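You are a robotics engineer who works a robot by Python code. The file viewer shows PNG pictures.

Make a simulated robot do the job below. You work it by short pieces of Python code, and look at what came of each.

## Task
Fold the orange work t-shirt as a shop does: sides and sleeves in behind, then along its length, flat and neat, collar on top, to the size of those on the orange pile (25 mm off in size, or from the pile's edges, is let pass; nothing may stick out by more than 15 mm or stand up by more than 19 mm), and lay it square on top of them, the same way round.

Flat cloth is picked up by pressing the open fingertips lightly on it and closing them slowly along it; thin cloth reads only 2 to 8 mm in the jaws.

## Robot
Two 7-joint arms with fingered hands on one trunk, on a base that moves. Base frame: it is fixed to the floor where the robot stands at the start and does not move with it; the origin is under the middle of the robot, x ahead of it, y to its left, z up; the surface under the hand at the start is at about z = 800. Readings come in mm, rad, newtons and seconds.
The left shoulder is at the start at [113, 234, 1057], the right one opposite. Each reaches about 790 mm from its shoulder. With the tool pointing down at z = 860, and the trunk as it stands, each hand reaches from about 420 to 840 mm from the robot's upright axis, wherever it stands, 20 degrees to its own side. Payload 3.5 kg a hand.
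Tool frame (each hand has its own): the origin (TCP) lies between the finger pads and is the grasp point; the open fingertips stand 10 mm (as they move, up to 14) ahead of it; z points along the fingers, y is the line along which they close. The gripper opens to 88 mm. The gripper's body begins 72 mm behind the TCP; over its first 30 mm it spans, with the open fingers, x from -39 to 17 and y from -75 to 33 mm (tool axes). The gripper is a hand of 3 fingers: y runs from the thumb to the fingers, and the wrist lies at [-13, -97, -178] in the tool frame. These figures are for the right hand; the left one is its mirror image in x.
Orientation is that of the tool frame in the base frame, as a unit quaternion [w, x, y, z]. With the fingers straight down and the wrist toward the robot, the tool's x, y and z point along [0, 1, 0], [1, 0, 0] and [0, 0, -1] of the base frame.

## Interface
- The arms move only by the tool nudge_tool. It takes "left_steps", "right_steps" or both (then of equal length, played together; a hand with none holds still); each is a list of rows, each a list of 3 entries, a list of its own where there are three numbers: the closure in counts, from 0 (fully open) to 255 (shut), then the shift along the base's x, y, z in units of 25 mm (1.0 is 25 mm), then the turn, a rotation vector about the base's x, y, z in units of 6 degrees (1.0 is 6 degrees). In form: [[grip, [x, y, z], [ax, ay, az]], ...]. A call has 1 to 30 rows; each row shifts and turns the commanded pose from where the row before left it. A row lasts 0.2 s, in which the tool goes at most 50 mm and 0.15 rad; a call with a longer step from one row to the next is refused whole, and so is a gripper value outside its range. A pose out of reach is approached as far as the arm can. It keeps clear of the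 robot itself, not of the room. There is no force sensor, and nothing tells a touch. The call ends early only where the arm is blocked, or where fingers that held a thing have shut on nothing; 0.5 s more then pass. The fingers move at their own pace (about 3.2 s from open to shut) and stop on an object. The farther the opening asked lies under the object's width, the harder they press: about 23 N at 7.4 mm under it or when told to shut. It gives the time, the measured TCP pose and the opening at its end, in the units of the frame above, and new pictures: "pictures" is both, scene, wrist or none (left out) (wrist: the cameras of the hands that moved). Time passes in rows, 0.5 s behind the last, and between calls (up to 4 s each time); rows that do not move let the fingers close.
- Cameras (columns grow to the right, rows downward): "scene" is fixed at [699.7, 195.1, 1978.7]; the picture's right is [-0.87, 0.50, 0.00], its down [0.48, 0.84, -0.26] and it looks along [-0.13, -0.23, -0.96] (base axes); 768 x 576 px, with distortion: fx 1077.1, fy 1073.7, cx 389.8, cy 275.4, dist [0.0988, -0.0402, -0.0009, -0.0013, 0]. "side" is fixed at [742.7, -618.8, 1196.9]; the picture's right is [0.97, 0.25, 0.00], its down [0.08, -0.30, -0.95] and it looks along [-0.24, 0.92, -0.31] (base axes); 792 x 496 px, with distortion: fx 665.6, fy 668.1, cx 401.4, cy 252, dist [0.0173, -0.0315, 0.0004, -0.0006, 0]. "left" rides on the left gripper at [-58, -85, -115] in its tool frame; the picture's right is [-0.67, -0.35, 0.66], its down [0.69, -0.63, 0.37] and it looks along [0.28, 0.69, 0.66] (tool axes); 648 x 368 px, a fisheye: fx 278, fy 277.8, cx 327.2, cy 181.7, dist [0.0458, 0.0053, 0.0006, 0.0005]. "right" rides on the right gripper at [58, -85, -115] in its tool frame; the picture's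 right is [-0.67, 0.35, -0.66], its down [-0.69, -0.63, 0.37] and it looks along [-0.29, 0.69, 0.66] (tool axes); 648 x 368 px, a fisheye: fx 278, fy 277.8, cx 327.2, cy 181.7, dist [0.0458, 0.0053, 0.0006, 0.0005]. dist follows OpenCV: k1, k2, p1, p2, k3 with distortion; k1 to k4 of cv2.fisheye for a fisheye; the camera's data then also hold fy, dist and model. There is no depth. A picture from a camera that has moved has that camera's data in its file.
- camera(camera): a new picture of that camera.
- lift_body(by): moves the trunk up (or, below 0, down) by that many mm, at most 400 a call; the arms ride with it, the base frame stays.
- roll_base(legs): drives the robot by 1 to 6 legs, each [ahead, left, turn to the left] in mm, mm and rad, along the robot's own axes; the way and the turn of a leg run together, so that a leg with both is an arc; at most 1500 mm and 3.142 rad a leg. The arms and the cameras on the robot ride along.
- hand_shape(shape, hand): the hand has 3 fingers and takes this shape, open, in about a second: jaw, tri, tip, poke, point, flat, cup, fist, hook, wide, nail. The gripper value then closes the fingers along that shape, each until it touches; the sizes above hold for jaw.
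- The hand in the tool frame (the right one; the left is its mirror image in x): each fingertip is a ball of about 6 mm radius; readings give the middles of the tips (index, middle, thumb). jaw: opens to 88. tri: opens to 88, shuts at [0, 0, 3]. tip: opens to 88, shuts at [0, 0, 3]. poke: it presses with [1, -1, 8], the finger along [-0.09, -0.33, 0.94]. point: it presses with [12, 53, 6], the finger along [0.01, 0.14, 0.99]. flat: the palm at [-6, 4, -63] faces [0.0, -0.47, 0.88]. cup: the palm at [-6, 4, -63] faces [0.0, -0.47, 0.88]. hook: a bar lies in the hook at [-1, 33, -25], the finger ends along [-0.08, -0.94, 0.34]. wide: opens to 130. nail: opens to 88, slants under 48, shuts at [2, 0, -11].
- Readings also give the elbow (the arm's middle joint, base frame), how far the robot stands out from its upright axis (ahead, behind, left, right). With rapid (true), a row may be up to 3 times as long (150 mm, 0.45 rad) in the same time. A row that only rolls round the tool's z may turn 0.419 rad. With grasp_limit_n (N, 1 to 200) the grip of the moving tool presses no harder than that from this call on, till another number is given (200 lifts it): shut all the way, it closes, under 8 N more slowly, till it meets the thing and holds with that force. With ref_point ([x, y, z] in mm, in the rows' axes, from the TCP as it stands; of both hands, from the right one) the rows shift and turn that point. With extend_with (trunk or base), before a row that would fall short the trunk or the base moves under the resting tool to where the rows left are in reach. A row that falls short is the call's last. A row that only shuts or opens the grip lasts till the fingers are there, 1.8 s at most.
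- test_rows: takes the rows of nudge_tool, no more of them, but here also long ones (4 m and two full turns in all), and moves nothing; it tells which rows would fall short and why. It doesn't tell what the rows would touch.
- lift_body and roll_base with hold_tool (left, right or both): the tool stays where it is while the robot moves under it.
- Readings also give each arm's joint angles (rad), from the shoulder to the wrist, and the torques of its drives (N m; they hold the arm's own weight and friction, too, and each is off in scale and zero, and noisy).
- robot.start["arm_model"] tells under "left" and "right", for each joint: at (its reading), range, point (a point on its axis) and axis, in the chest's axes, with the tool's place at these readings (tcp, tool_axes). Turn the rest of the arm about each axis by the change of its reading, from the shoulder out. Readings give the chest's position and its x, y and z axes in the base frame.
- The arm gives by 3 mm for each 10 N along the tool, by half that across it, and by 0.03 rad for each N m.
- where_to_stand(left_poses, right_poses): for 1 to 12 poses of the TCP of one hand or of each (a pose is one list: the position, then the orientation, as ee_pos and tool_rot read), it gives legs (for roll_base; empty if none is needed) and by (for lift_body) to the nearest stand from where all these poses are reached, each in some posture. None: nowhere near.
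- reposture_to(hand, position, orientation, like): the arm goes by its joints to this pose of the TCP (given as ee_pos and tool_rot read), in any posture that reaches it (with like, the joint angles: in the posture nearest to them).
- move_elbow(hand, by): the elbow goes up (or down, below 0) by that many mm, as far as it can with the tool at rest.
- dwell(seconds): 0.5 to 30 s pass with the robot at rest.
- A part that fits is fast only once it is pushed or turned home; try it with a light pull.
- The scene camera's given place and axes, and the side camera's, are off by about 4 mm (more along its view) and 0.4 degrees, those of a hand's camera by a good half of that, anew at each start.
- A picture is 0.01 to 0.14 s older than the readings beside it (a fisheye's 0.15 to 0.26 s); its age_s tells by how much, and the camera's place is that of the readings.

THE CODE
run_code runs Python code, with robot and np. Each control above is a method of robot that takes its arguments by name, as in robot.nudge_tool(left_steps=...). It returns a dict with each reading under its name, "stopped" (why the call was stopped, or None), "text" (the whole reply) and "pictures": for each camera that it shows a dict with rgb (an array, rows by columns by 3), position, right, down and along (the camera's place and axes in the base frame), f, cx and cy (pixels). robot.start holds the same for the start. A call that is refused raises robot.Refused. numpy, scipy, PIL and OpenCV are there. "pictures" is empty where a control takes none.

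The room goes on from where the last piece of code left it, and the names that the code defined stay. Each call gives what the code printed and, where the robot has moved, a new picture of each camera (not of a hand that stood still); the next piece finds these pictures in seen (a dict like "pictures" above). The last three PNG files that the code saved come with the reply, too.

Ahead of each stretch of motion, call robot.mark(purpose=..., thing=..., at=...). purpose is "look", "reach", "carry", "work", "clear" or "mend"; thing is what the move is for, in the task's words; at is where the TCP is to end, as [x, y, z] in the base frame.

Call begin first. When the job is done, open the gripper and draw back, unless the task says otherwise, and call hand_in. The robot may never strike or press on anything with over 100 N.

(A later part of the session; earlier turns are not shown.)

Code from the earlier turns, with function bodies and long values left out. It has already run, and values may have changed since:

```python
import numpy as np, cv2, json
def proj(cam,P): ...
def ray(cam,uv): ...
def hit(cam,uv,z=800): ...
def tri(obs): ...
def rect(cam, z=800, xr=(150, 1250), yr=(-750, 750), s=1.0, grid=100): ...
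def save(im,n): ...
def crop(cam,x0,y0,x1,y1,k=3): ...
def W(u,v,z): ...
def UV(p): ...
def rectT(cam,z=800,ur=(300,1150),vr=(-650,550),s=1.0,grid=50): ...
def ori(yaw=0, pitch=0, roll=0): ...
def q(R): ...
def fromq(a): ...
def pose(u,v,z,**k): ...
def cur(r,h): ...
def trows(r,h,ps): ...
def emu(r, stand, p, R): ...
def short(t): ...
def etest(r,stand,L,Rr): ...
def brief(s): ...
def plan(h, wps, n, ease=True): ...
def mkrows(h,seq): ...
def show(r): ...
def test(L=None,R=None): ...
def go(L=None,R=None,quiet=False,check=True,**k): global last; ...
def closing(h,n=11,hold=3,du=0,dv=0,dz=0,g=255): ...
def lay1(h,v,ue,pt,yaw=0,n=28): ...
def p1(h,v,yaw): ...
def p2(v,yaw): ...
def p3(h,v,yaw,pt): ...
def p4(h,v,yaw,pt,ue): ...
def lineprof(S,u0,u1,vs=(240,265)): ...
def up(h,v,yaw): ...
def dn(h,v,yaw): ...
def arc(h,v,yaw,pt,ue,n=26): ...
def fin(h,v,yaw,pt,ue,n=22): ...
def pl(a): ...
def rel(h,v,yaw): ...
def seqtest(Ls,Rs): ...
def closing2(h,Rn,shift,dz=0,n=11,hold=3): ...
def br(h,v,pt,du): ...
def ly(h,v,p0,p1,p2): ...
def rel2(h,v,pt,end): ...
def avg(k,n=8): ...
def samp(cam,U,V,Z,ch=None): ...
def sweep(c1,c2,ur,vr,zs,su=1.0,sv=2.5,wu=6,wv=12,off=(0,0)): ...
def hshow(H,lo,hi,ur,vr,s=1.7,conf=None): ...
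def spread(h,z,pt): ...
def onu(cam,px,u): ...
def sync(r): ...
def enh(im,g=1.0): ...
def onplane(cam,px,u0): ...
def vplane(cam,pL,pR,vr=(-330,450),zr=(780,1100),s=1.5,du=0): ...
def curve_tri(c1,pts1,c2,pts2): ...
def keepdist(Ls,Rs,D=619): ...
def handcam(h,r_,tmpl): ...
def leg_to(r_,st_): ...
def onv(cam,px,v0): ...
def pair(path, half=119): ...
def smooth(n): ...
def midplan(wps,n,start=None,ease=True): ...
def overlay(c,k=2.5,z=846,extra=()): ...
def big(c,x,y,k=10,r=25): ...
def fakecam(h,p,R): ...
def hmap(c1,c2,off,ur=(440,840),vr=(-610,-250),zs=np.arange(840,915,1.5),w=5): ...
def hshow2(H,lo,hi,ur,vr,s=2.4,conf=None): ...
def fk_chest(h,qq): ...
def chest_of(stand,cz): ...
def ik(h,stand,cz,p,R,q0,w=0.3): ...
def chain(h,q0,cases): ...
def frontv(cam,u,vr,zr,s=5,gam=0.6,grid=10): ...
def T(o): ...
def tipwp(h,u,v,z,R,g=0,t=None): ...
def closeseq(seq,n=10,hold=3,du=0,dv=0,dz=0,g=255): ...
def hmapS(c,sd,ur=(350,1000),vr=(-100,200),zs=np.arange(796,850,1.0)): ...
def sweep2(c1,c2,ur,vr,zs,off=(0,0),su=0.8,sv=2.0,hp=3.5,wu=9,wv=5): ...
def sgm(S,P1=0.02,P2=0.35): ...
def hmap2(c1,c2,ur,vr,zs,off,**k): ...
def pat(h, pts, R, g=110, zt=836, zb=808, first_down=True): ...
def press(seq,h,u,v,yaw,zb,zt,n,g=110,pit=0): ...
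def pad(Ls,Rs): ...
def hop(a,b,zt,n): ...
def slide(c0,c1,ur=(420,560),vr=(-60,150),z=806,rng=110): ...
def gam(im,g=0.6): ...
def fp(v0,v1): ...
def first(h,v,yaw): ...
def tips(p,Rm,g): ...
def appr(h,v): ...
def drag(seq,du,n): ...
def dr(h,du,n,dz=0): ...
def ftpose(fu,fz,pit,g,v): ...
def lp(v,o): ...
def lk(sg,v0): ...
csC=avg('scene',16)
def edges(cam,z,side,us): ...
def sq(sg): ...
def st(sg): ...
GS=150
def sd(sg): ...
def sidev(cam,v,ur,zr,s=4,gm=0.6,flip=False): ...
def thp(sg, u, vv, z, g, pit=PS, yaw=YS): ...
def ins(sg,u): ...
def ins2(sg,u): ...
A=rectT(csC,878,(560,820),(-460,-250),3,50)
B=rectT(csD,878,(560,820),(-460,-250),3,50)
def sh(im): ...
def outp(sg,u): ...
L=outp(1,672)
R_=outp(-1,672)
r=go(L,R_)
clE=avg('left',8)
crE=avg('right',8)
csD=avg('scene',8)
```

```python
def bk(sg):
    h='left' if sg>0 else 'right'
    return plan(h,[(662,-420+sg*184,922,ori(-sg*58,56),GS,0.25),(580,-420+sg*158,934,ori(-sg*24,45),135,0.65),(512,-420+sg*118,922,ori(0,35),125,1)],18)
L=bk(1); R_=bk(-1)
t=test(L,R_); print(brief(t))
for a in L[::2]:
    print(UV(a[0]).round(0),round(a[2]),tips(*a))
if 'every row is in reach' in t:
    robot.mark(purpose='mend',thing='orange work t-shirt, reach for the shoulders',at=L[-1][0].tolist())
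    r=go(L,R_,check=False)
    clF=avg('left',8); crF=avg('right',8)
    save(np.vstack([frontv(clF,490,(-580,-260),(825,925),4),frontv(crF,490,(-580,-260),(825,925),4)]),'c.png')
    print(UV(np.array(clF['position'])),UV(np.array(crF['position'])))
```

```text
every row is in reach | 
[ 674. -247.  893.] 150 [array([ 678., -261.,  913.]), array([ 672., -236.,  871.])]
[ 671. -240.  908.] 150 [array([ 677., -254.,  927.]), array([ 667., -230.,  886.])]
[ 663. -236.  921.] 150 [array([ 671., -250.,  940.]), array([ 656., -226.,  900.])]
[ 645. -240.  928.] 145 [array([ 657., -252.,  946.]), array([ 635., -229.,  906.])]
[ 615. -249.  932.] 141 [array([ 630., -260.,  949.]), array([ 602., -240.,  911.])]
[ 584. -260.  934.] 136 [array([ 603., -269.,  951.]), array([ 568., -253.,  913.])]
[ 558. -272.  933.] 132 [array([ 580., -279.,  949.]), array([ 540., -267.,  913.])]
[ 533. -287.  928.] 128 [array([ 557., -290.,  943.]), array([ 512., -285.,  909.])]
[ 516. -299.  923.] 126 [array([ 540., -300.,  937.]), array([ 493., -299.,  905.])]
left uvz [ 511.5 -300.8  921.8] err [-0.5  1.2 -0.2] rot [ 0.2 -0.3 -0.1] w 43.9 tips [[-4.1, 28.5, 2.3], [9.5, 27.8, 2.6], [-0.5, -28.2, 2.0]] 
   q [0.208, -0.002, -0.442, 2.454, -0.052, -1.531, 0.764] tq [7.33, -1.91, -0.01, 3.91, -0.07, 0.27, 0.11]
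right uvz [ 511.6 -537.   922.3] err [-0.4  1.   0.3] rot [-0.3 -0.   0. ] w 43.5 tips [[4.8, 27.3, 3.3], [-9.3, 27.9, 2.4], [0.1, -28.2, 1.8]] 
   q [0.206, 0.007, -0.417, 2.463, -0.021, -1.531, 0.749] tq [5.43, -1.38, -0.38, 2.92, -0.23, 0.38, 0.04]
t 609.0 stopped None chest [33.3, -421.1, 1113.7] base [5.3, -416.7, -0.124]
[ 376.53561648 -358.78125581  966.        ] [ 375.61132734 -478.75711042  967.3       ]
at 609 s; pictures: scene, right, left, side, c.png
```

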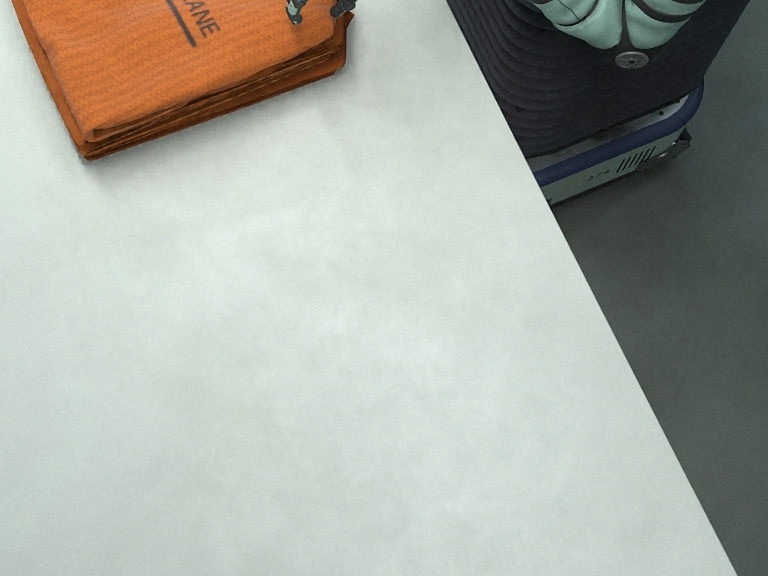

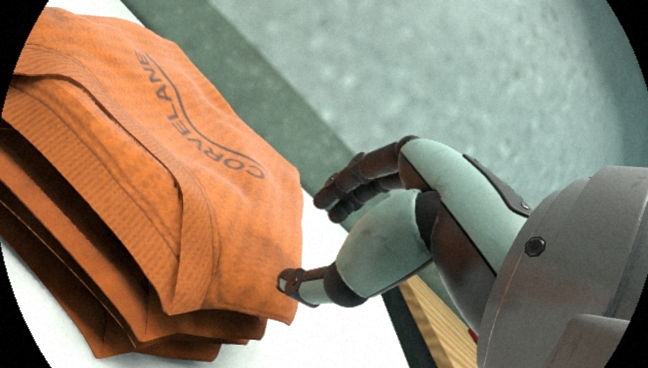

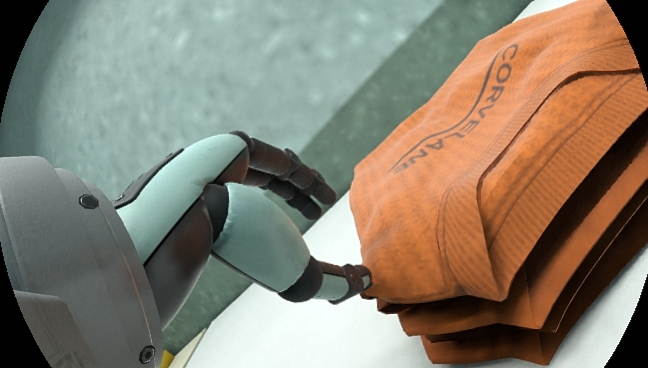

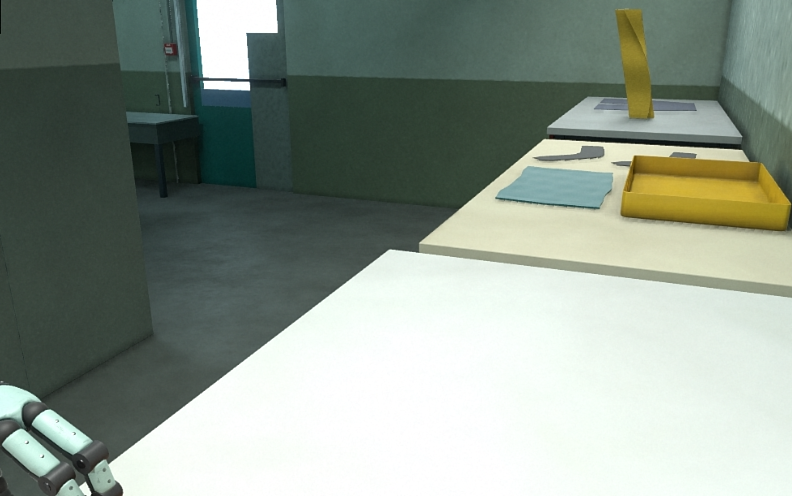

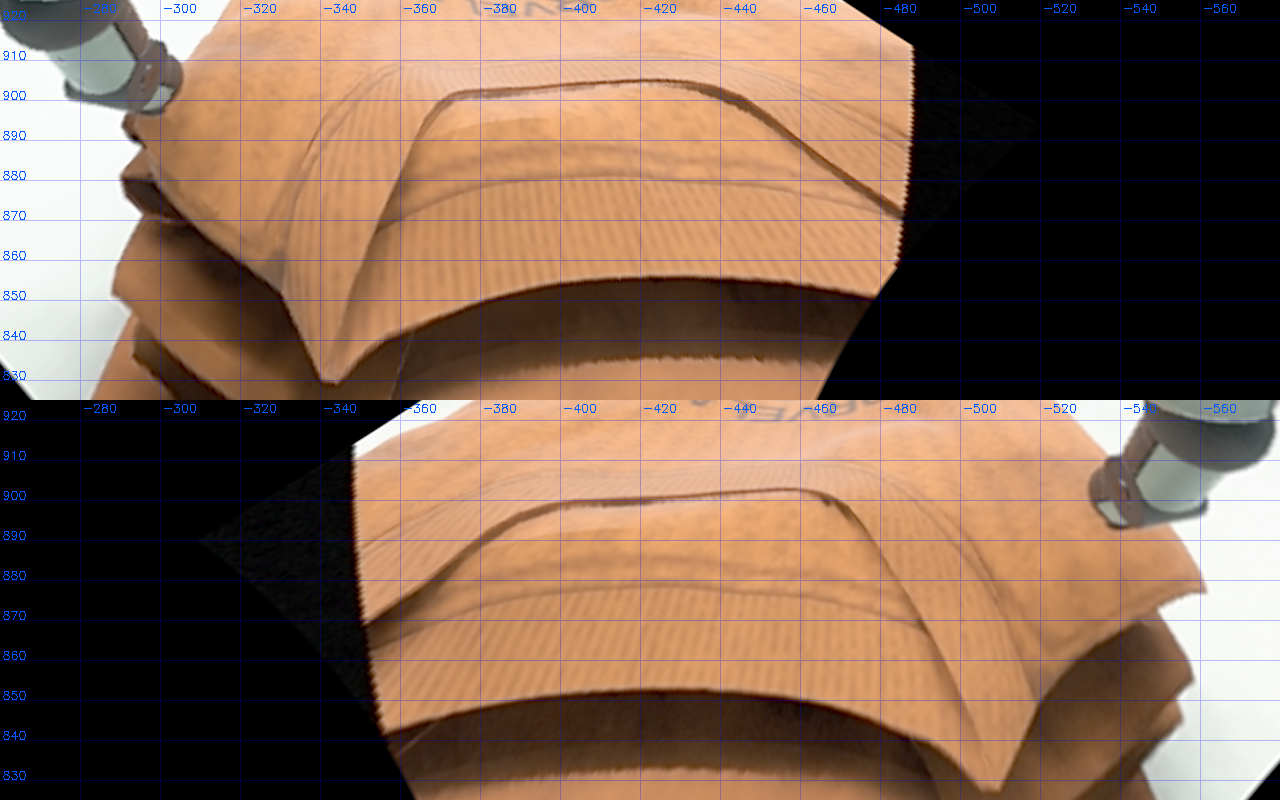

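```python
def thq(u,v,z,pit,g):
    Rm=ori(0,pit); yt=-50+43*min(g,245)/255
    p=UV(W(u,v,z)-Rm.apply([0,yt,2])); return (p[0],p[1],p[2],Rm,g)
def shg(h,v,o):
    ks=[(474,886,41,125,0.16),(475,867,44,125,0.3),(491,865.5,44,125,0.46),(494,875,34,160,0.64),(499,882,29,205,0.82),(503,885,28,255,1)]
    s=plan(h,[(*thq(u+o,v,z,p_,g),t_) for u,z,p_,g,t_ in ks],20,ease=False); return s+[s[-1]]*3
L=shg('left',-305,1); R_=shg('right',-538,-2)
t=test(L,R_); print(brief(t))
for a in L[:20]: print(UV(a[0]).round(0),round(a[2]),tips(*a))
if 'every row is in reach' in t:
    robot.mark(purpose='mend',thing='orange work t-shirt, grip the shoulders',at=L[-1][0].tolist())
    r=go(L,R_,check=False)
    for h in ('left','right'):
        p,Rm=cur(r,h); print(h,np.round(UV(p),1),[np.round(UV(p+Rm.apply(t)),1).tolist() for t in r[h+'_fingertips']])
```

```text
every row is in reach | 
[ 504. -303.  918.] 125 [array([ 529., -303.,  932.]), array([ 483., -303.,  899.])]
[ 499. -304.  913.] 125 [array([ 523., -304.,  928.]), array([ 477., -304.,  893.])]
[ 496. -305.  908.] 125 [array([ 519., -305.,  924.]), array([ 475., -305.,  887.])]
[ 495. -305.  901.] 125 [array([ 519., -305.,  918.]), array([ 475., -305.,  880.])]
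[ 495. -305.  893.] 125 [array([ 518., -305.,  910.]), array([ 476., -305.,  872.])]
[ 495. -305.  889.] 125 [array([ 518., -305.,  906.]), array([ 476., -305.,  867.])]
[ 499. -305.  888.] 125 [array([ 521., -305.,  905.]), array([ 480., -305.,  866.])]
[ 506. -305.  887.] 125 [array([ 529., -305.,  905.]), array([ 487., -305.,  866.])]
[ 511. -305.  887.] 125 [array([ 534., -305.,  905.]), array([ 492., -305.,  866.])]
[ 512. -305.  887.] 133 [array([ 534., -305.,  903.]), array([ 493., -305.,  867.])]
[ 513. -305.  888.] 142 [array([ 534., -305.,  902.]), array([ 494., -305.,  870.])]
[ 513. -305.  889.] 152 [array([ 534., -305.,  901.]), array([ 494., -305.,  873.])]
[ 513. -305.  890.] 162 [array([ 533., -305.,  899.]), array([ 495., -305.,  875.])]
[ 513. -305.  890.] 175 [array([ 531., -305.,  898.]), array([ 497., -305.,  878.])]
[ 513. -305.  891.] 188 [array([ 529., -305.,  897.]), array([ 498., -305.,  880.])]
[ 513. -305.  891.] 200 [array([ 528., -305.,  896.]), array([ 499., -305.,  881.])]
[ 512. -305.  891.] 213 [array([ 525., -305.,  895.]), array([ 501., -305.,  883.])]
[ 512. -305.  891.] 227 [array([ 523., -305.,  894.]), array([ 503., -305.,  884.])]
[ 511. -305.  891.] 241 [array([ 520., -305.,  892.]), array([ 504., -305.,  885.])]
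[ 511. -305.  891.] 255 [array([ 517., -305.,  891.]), array([ 505., -305.,  886.])]
left uvz [ 510.8 -304.2  891. ] err [0.1 0.8 0.2] rot [-0.1 -0.3 -0.3] w 7.1 tips [[-4.6, 6.3, 1.6], [9.0, 12.7, 4.0], [3.1, -2.3, -0.5]] 
   q [0.319, 0.216, -0.522, 2.407, 0.134, -1.761, 1.103] tq [8.21, -1.02, 0.62, 3.93, -0.33, 0.05, 0.06]
right uvz [ 507.6 -537.4  890.6] err [-0.1  0.6 -0.2] rot [-0.1 -0.3 -0.3] w 9.9 tips [[1.6, 11.5, 2.7], [-8.9, 11.3, 2.6], [-0.5, -2.8, -0.8]] 
   q [0.29, 0.215, -0.489, 2.428, 0.141, -1.738, 1.063] tq [5.71, -0.44, 0.96, 3.31, -0.44, 0.06, -0.02]
t 614.1 stopped None chest [33.5, -421.1, 1114.0] base [5.3, -416.7, -0.124]
left [ 510.8 -304.2  891. ] [[517.1, -308.9, 892.6], [523.9, -295.3, 893.5], [508.6, -301.1, 890.3]]
right [ 507.6 -537.4  890.6] [[519.0, -535.8, 893.7], [518.7, -546.3, 893.7], [504.8, -537.9, 890.0]]
at 614 s; pictures: scene, right, left, side
```

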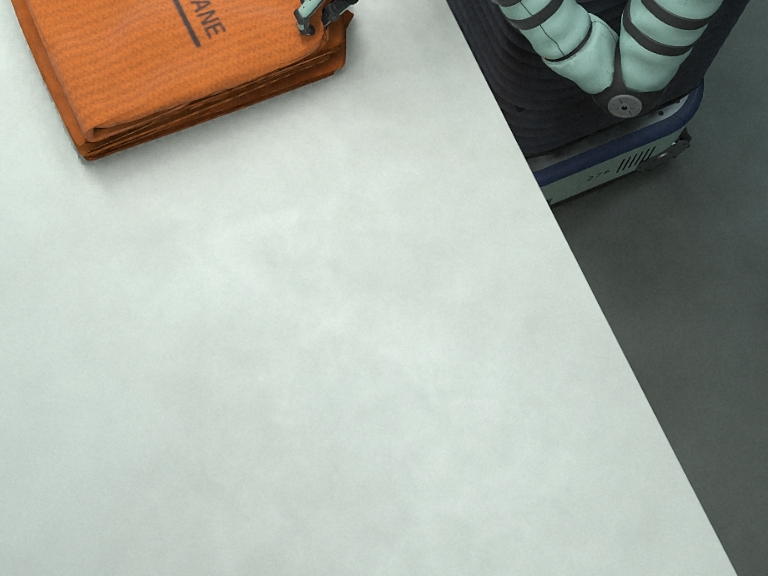

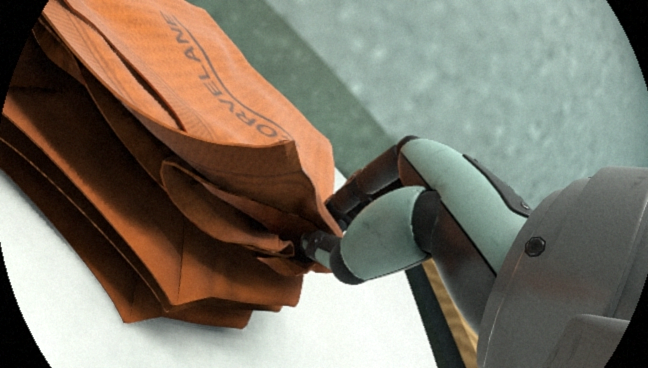

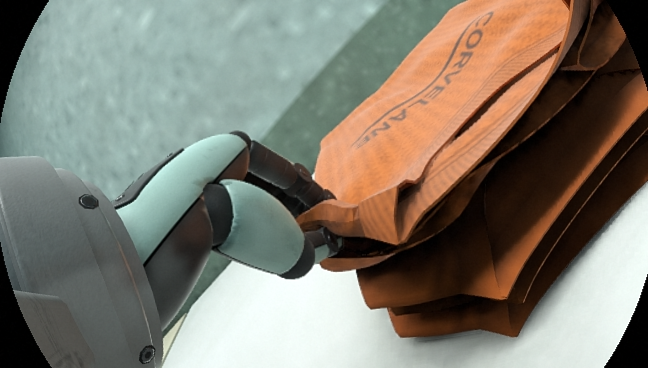

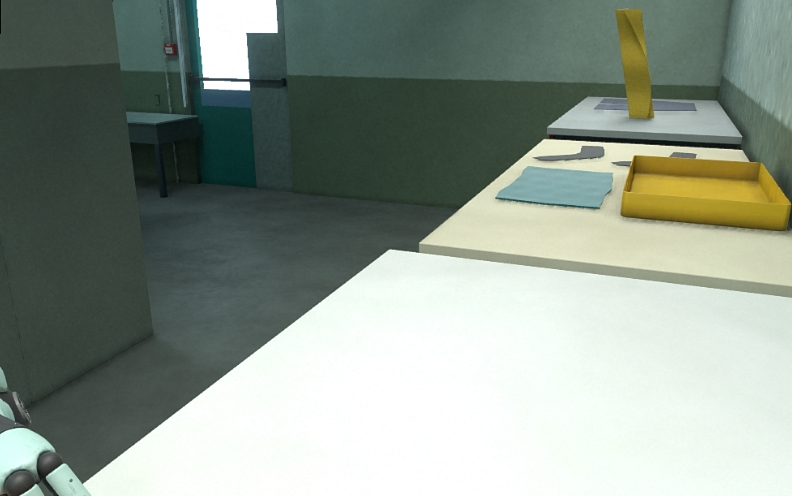

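```python
robot.mark(purpose='mend',thing='orange work t-shirt, lift the collar half',at=W(545,-305,960).tolist())
L=plan('left',[(522,-305,920,ori(0,28),255),(547,-305,960,ori(0,26),255)],7); R_=plan('right',[(520,-538,920,ori(0,28),255),(545,-538,960,ori(0,26),255)],7)
r=go(L,R_)
```

```text
left uvz [ 547.4 -304.5  960.4] err [0.4 0.5 0.4] rot [-0.1 -0.2 -0.3] w 5.1 tips [[-4.3, 6.2, 1.8], [9.1, 12.0, 4.2], [5.1, -1.7, 0.3]] 
   q [0.635, 0.222, -0.398, 2.368, 0.525, -2.152, 1.269] tq [12.86, -0.06, 1.18, 3.04, -0.28, -0.04, 0.05]
right uvz [ 544.9 -537.8  960. ] err [-0.1  0.2 -0. ] rot [-0.2 -0.3 -0.1] w 8.3 tips [[9.0, 9.8, 3.4], [-9.9, 10.2, 3.4], [3.5, -3.0, 0.9]] 
   q [0.614, 0.234, -0.372, 2.389, 0.536, -2.143, 1.243] tq [9.25, 0.94, 2.02, 2.45, -0.34, 0.09, -0.01]
t 616.5 stopped None chest [34.4, -421.3, 1113.8] base [5.3, -416.7, -0.124]
at 617 s; pictures: scene, right, left, side
```

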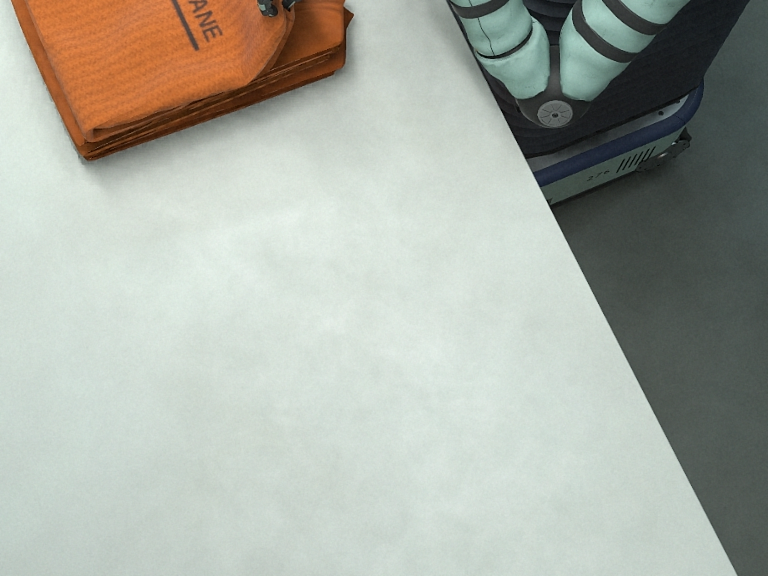

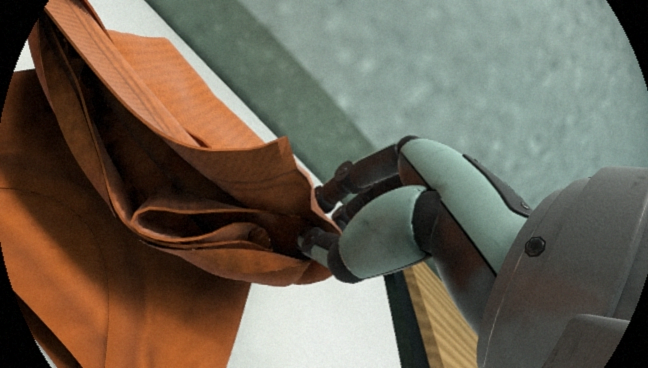

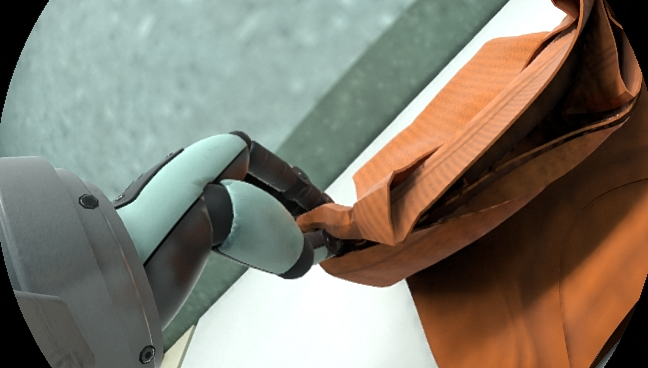

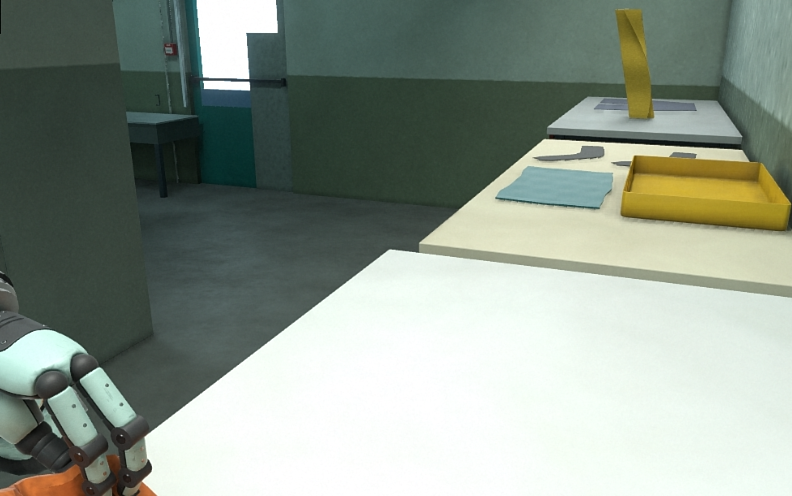

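```python
def rel(h,v,o):
    ks=[(520,906,52,255,0.45),(517,903,58,235,0.6),(516,903,58,195,0.78),(503,904,58,190,1)]
    return plan(h,[(*thq(u+o,v,z,p_,g),t_) for u,z,p_,g,t_ in ks],15,ease=False)
L=rel('left',-305,1); R_=rel('right',-538,-2)
t=test(L,R_); print(brief(t))
if 'every row is in reach' in t:
    robot.mark(purpose='mend',thing='orange work t-shirt, drop the hem from the grip',at=L[-1][0].tolist())
    r=go(L,R_,check=False)
    clF=avg('left',8); crF=avg('right',8)
    save(np.vstack([frontv(clF,500,(-440,-260),(835,945),5),frontv(crF,500,(-580,-400),(835,945),5)]),'c.png')
```

```text
every row is in reach | 
left uvz [ 511.3 -304.4  920.3] err [-0.5  0.6  0. ] rot [0.1 0.2 0. ] w 18.6 tips [[-4.7, 16.1, 4.1], [9.4, 16.4, 3.1], [0.6, -16.9, 2.1]] 
   q [0.401, 0.604, -0.902, 2.363, -0.541, -1.513, 1.658] tq [8.5, 0.72, 2.05, 4.29, -0.4, 0.01, 0.08]
right uvz [ 508.  -537.7  919.8] err [-0.8  0.3 -0.5] rot [-0.1  0.2 -0.3] w 22.3 tips [[4.9, 16.6, 2.5], [-8.5, 17.5, 3.6], [-0.2, -18.2, 1.0]] 
   q [0.339, 0.607, -0.848, 2.381, -0.572, -1.435, 1.614] tq [5.62, 2.39, 2.82, 4.23, -0.63, -0.03, 0.06]
t 620.3 stopped None chest [33.1, -421.1, 1114.2] base [5.3, -416.7, -0.124]
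at 620 s; pictures: scene, right, left, side, c.png
```

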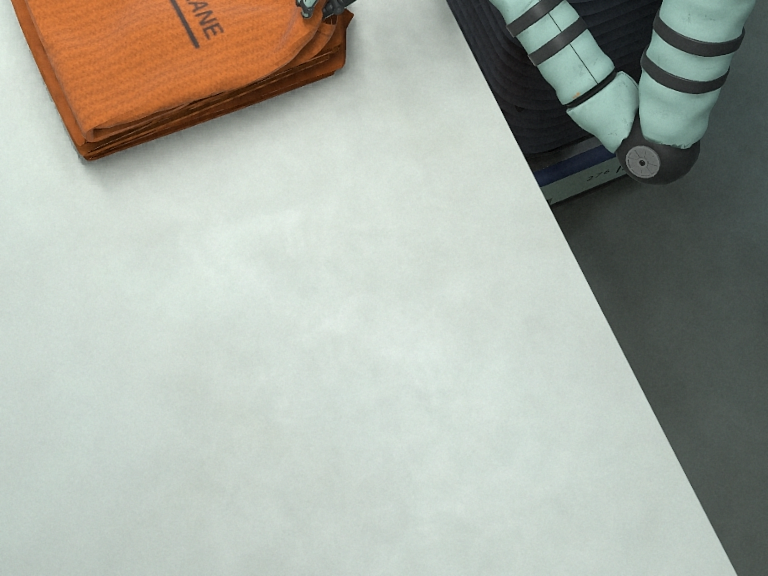

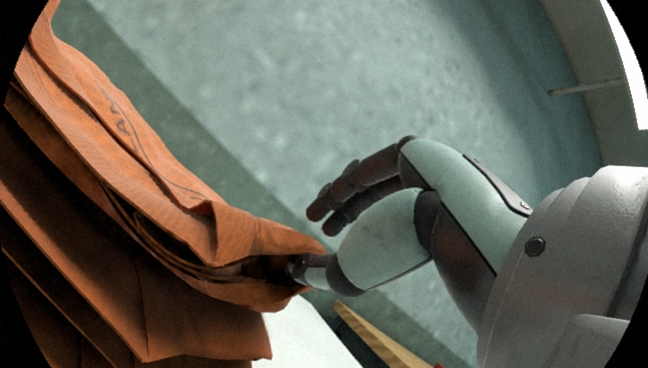

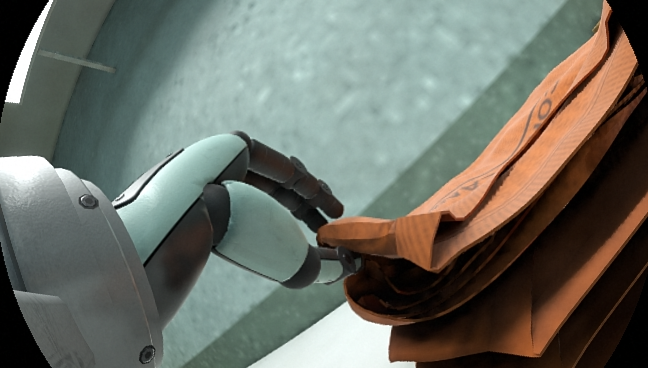

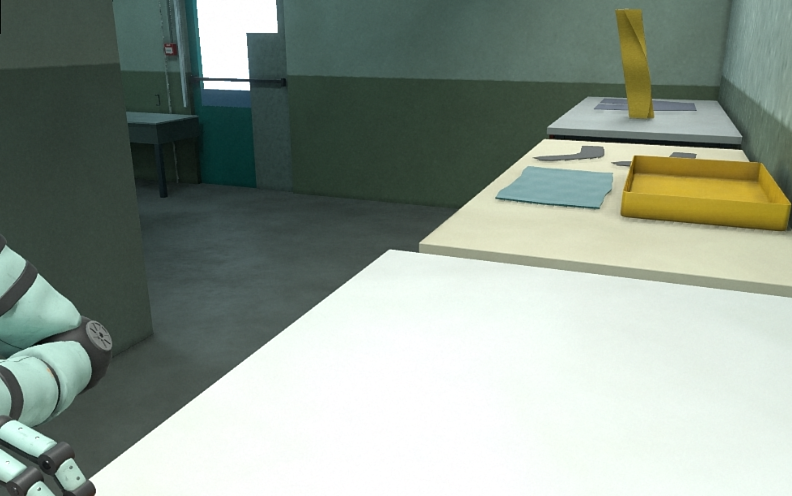

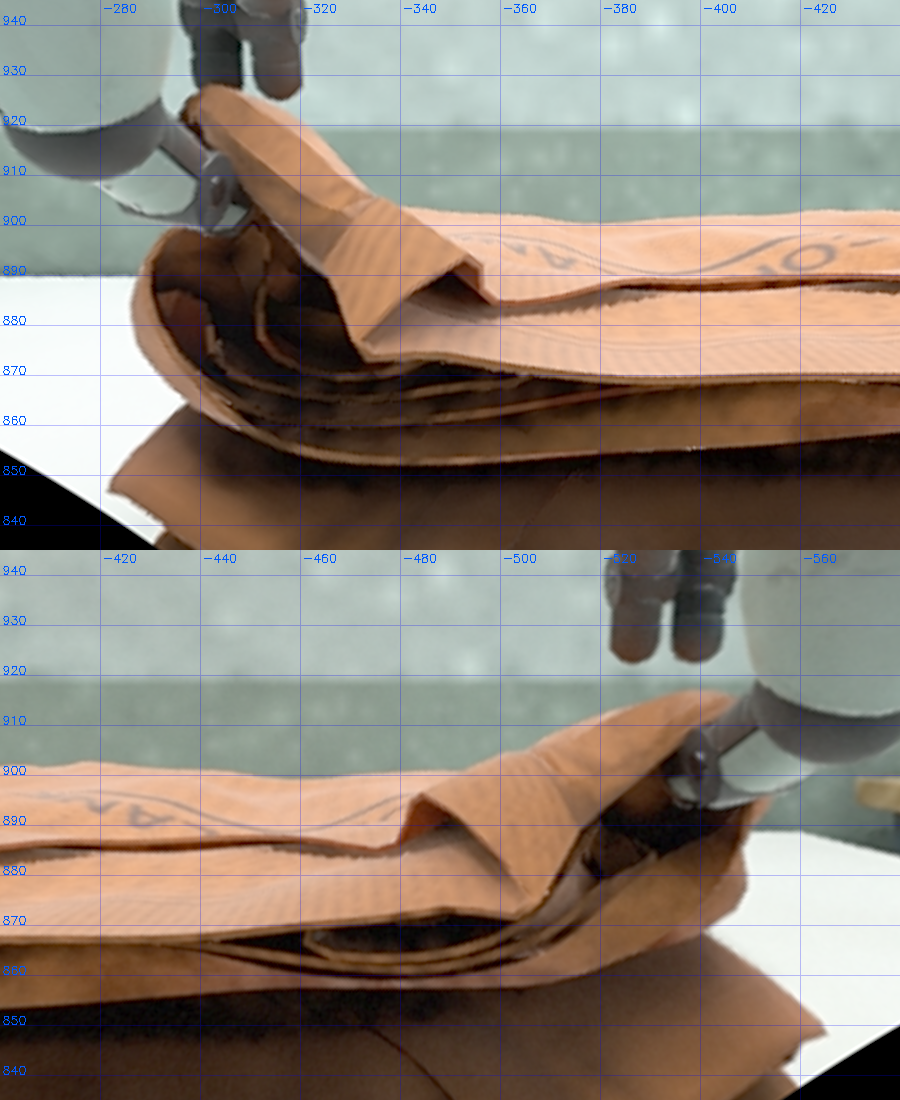

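```python
def rg(h,v,o):
    ks=[(505,905,60,222,0.2),(507,906,62,255,0.42),(507,906,62,255,0.55),(520,925,56,255,0.78),(542,955,48,255,1)]
    return plan(h,[(*thq(u+o,v,z,p_,g),t_) for u,z,p_,g,t_ in ks],15,ease=False)
L=rg('left',-305,1); R_=rg('right',-538,-2)
t=test(L,R_); print(brief(t))
if 'every row is in reach' in t:
    robot.mark(purpose='mend',thing='orange work t-shirt, lift the collar half',at=L[-1][0].tolist())
    r=go(L,R_,check=False)
```

```text
every row is in reach | 
left uvz [ 546.7 -304.1  962.9] err [-0.6  0.9  0.1] rot [ 0.1 -0.3 -0. ] w 1.8 tips [[-5.7, 5.4, 2.6], [9.0, 5.6, 2.1], [-0.6, -3.2, 0.8]] 
   q [0.538, 0.496, -0.674, 2.407, -0.059, -1.665, 1.405] tq [11.37, 0.66, 2.21, 3.37, -0.45, -0.01, 0.07]
right uvz [ 543.5 -537.1  962.6] err [-0.8  0.9 -0.2] rot [-0.3 -0.1  0.1] w 0.2 tips [[5.3, 6.2, 3.1], [-7.6, 0.8, 1.6], [3.2, -6.0, 1.6]] 
   q [0.501, 0.508, -0.637, 2.429, -0.054, -1.625, 1.367] tq [7.09, 1.75, 2.39, 2.89, -0.63, 0.05, 0.07]
t 623.7 stopped None chest [34.3, -421.2, 1113.5] base [5.3, -416.7, -0.124]
at 624 s; pictures: scene, right, left, side
```

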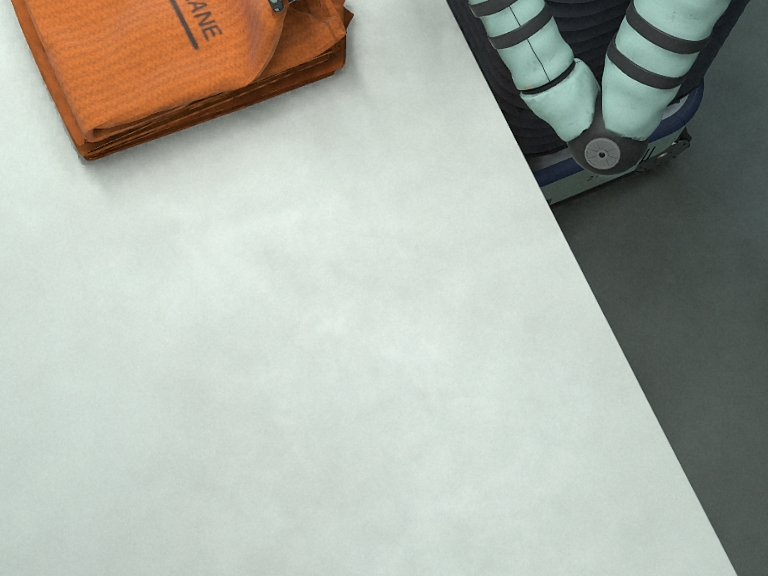

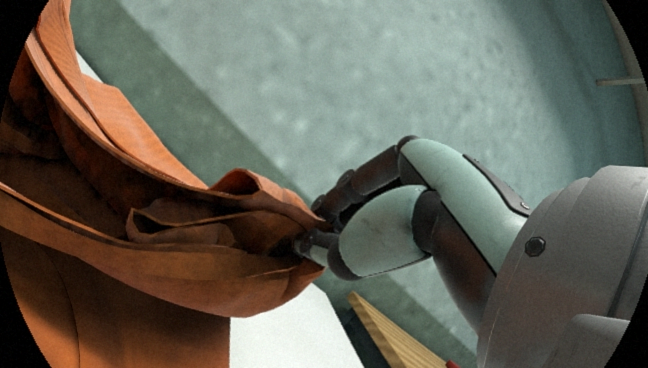

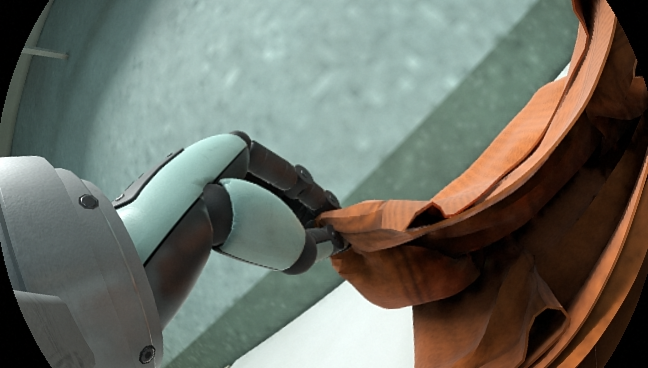

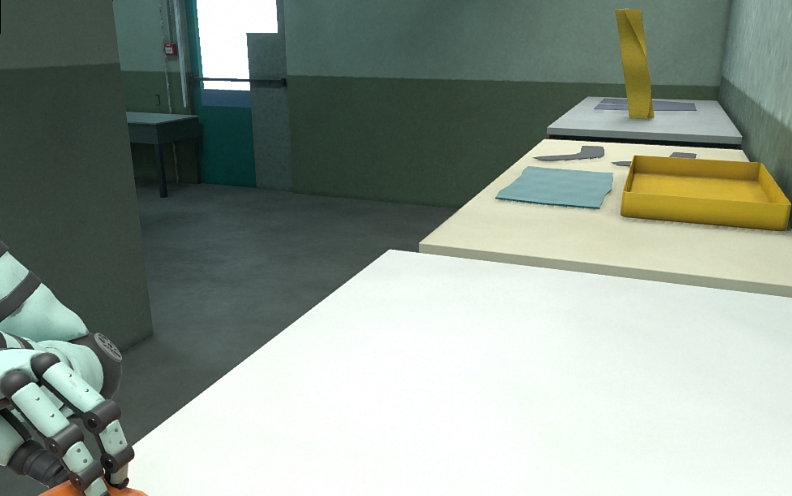

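```python
clF=avg('left',12); crF=avg('right',12)
def zoomg(c,x0,y0,x1,y1,k,g=0.5): return cv2.resize((255*(c['f32'][y0:y1,x0:x1]/255)**g).astype(np.uint8),None,fx=k,fy=k,interpolation=cv2.INTER_CUBIC)
save(zoomg(crF,110,150,380,330,5),'a.png'); save(zoomg(clF,270,150,600,368,4),'b.png')
```

```text
at 624 s; pictures: a.png, b.png
```

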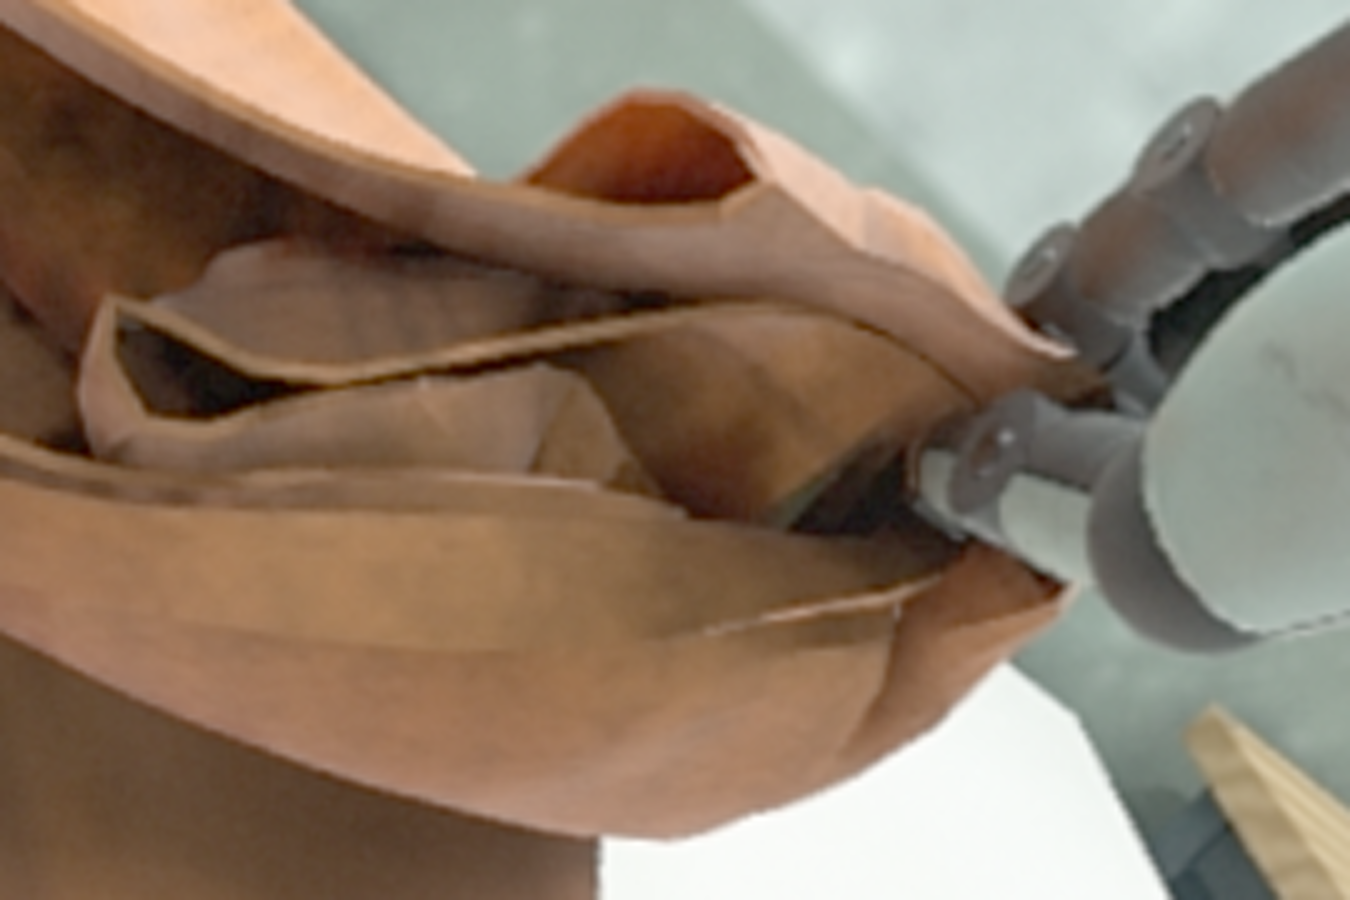

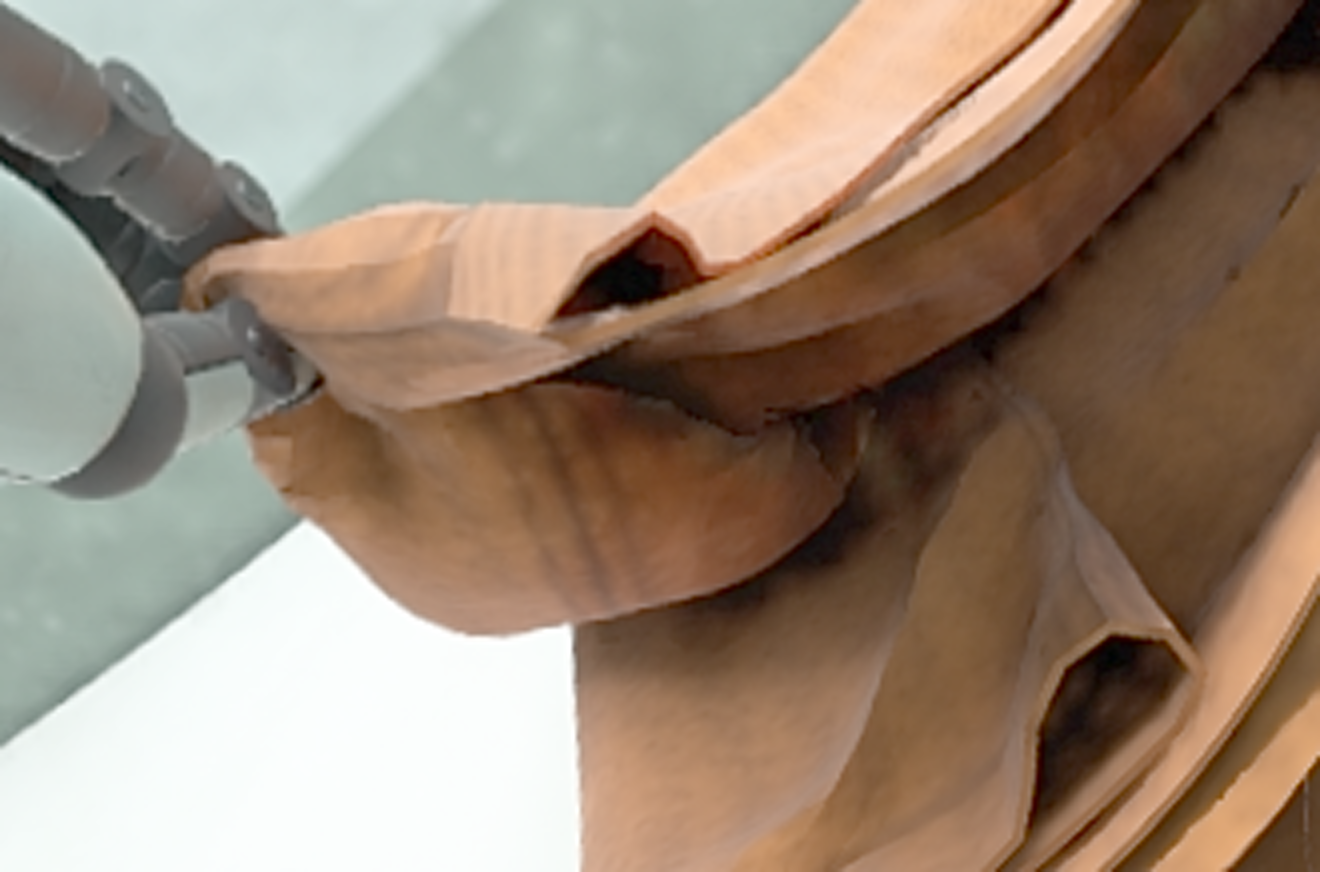

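```python
ks=[(515,-538,908,56,255,0.36),(505,-538,895,58,225,0.52),(503,-538,893,58,170,0.7),(462,-532,884,54,140,1)]
R_=plan('right',[(*thq(u,v,z,p_,g),t_) for u,v,z,p_,g,t_ in ks],17,ease=False)
t=test(None,R_); print(brief(t))
if 'every row is in reach' in t:
    robot.mark(purpose='mend',thing='orange work t-shirt, drop the hem from the right grip',at=R_[-1][0].tolist())
    r=go(None,R_,check=False)
    clF=avg('left',8); crF=avg('right',12)
    save(frontv(crF,485,(-580,-400),(835,945),6),'c.png'); print(UV(np.array(crF['position'])))
    save(zoomg(clF,400,0,648,300,3.5),'b.png')
```

```text
every row is in reach | 
left uvz [ 546.6 -304.1  962.5] err [-0.7  0.9 -0.3] rot [ 0.2 -0.2 -0.1] w 1.8 tips [[-4.6, 5.1, 3.5], [9.0, 5.6, 2.1], [-0.6, -3.2, 0.8]] 
   q [0.538, 0.497, -0.674, 2.403, -0.061, -1.662, 1.407] tq [11.41, 0.59, 2.25, 3.6, -0.46, 0.04, 0.11]
right uvz [ 474.9 -531.5  906.6] err [-1.   0.5  0.1] rot [-0.1  0.1 -0. ] w 38.4 tips [[4.2, 25.1, 2.9], [-9.3, 25.6, 3.8], [-0.4, -25.9, 2.7]] 
   q [0.264, 0.579, -0.902, 2.447, -0.574, -1.487, 1.573] tq [5.01, 1.14, 1.94, 3.7, -0.49, 0.04, 0.07]
t 627.9 stopped None chest [33.3, -421.2, 1113.9] base [5.3, -416.7, -0.124]
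[ 331.98585503 -473.05902598  905.5       ]
at 628 s; pictures: scene, right, side, c.png, b.png
```

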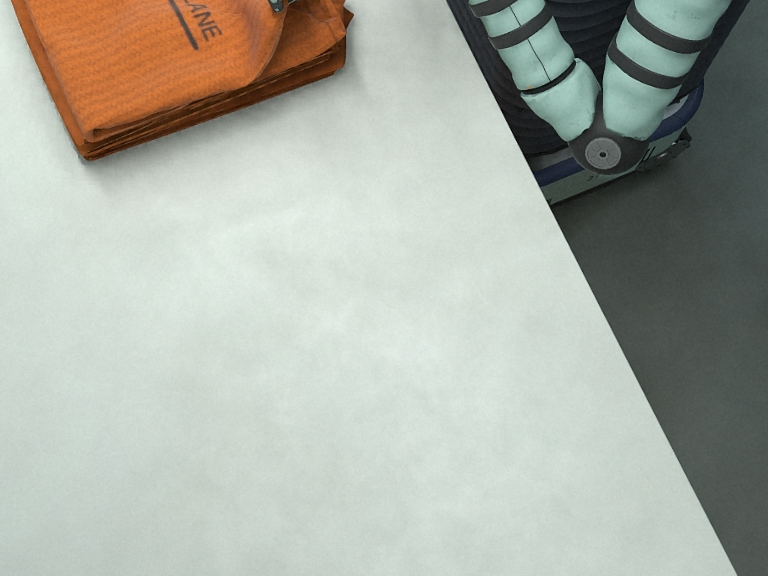

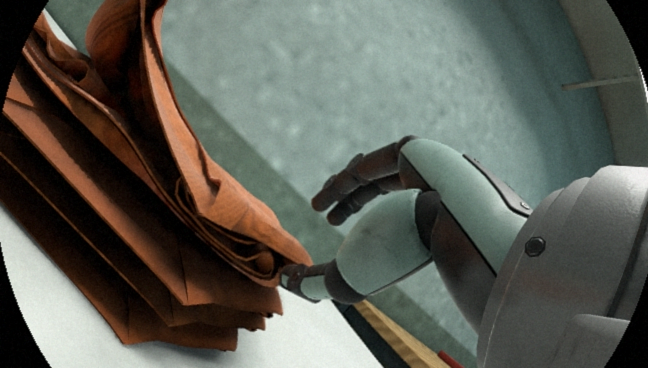

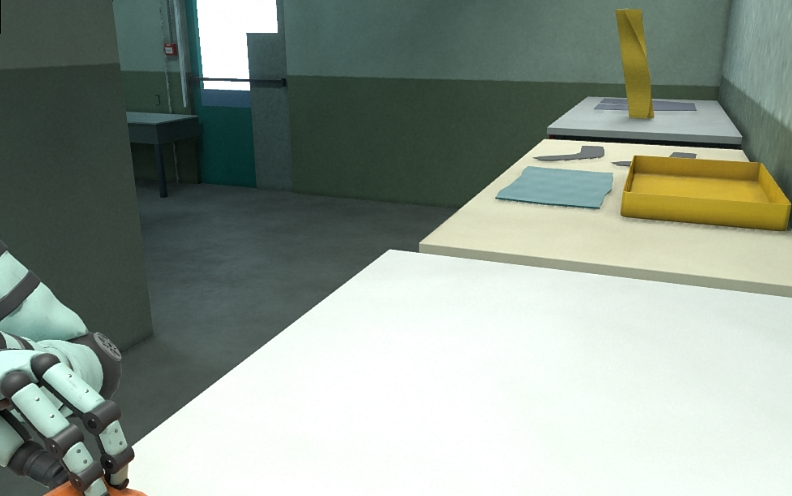

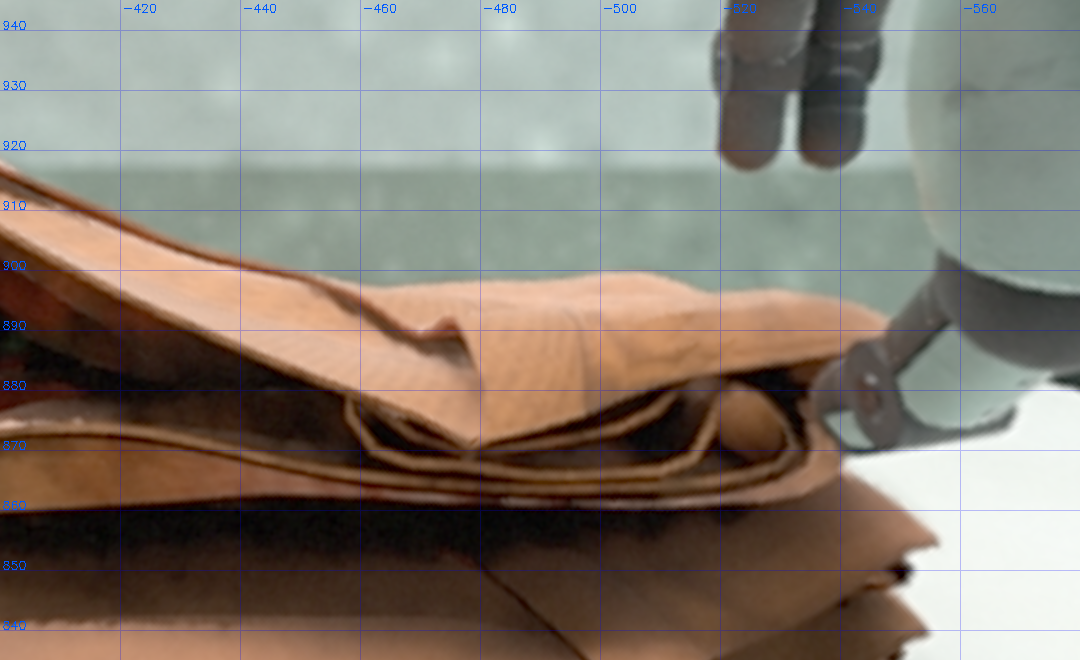

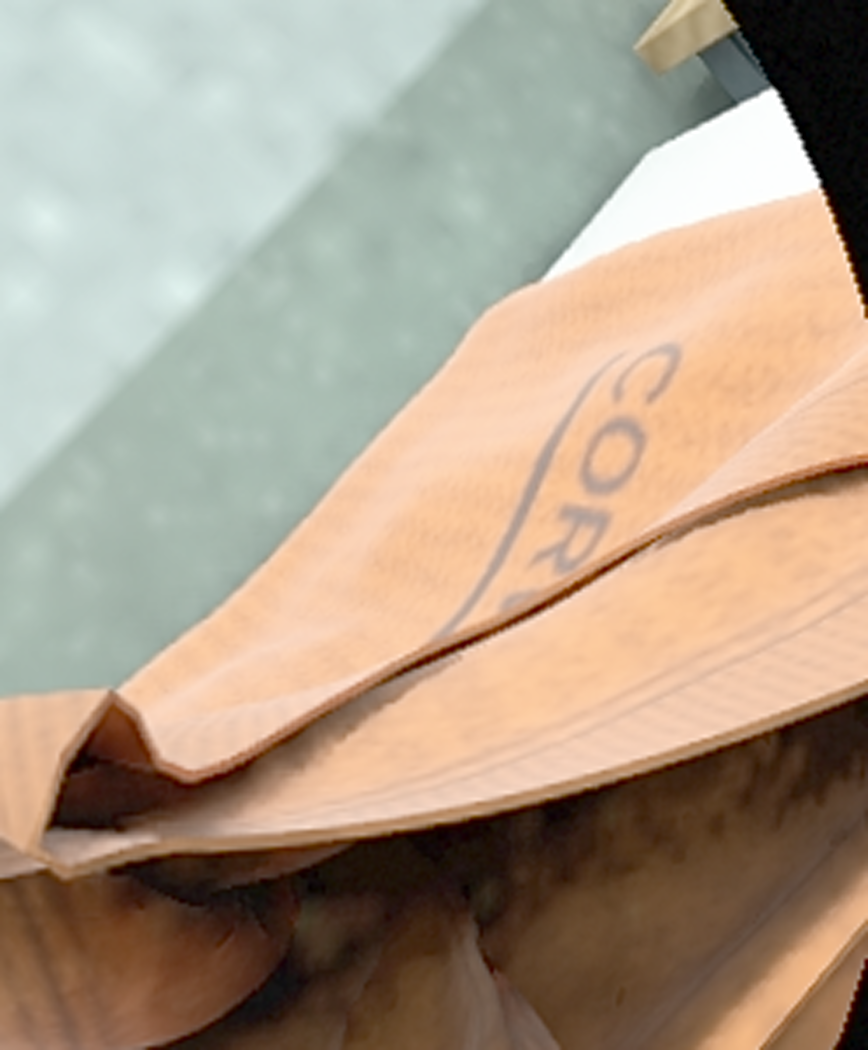

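```python
crF0=crF
R_=plan('right',[thq(452,-515,874,55,140),thq(450,-496,865.5,56,140)],6)
t=test(None,R_); print(brief(t))
if 'every row is in reach' in t:
    robot.mark(purpose='mend',thing='orange work t-shirt, reach for the right shoulder by the collar',at=R_[-1][0].tolist())
    r=go(None,R_,check=False)
    crF=avg('right',12)
    save(np.vstack([zoomg(crF0,140,140,340,300,4.5),zoomg(crF,190,140,390,300,4.5)]),'a.png'); print(UV(np.array(crF['position'])))
    save(np.vstack([frontv(crF0,485,(-560,-400),(845,915),7),frontv(crF,485,(-560,-400),(845,915),7)]),'c.png')
```

```text
every row is in reach | 
left uvz [ 546.8 -304.   962.5] err [-0.5  1.  -0.3] rot [ 0.1 -0.2  0.1] w 1.8 tips [[-4.6, 5.1, 3.5], [9.0, 5.6, 2.1], [-0.6, -3.2, 0.8]] 
   q [0.538, 0.497, -0.674, 2.403, -0.061, -1.662, 1.407] tq [10.89, 0.71, 1.77, 3.64, -0.48, 0.0, 0.1]
right uvz [ 462.5 -495.7  888.4] err [-0.6  0.3 -0.1] rot [-0.   0.  -0.2] w 38.4 tips [[4.2, 25.1, 2.9], [-9.3, 25.6, 3.8], [-0.4, -25.9, 2.7]] 
   q [0.255, 0.471, -1.014, 2.34, -0.752, -1.491, 1.623] tq [4.3, 0.86, 1.53, 4.39, -0.5, 0.02, 0.02]
t 629.4 stopped None chest [33.5, -421.0, 1113.9] base [5.3, -416.7, -0.124]
[ 319.80347999 -436.80506429  882.3       ]
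at 629 s; pictures: scene, right, side, a.png, c.png
```

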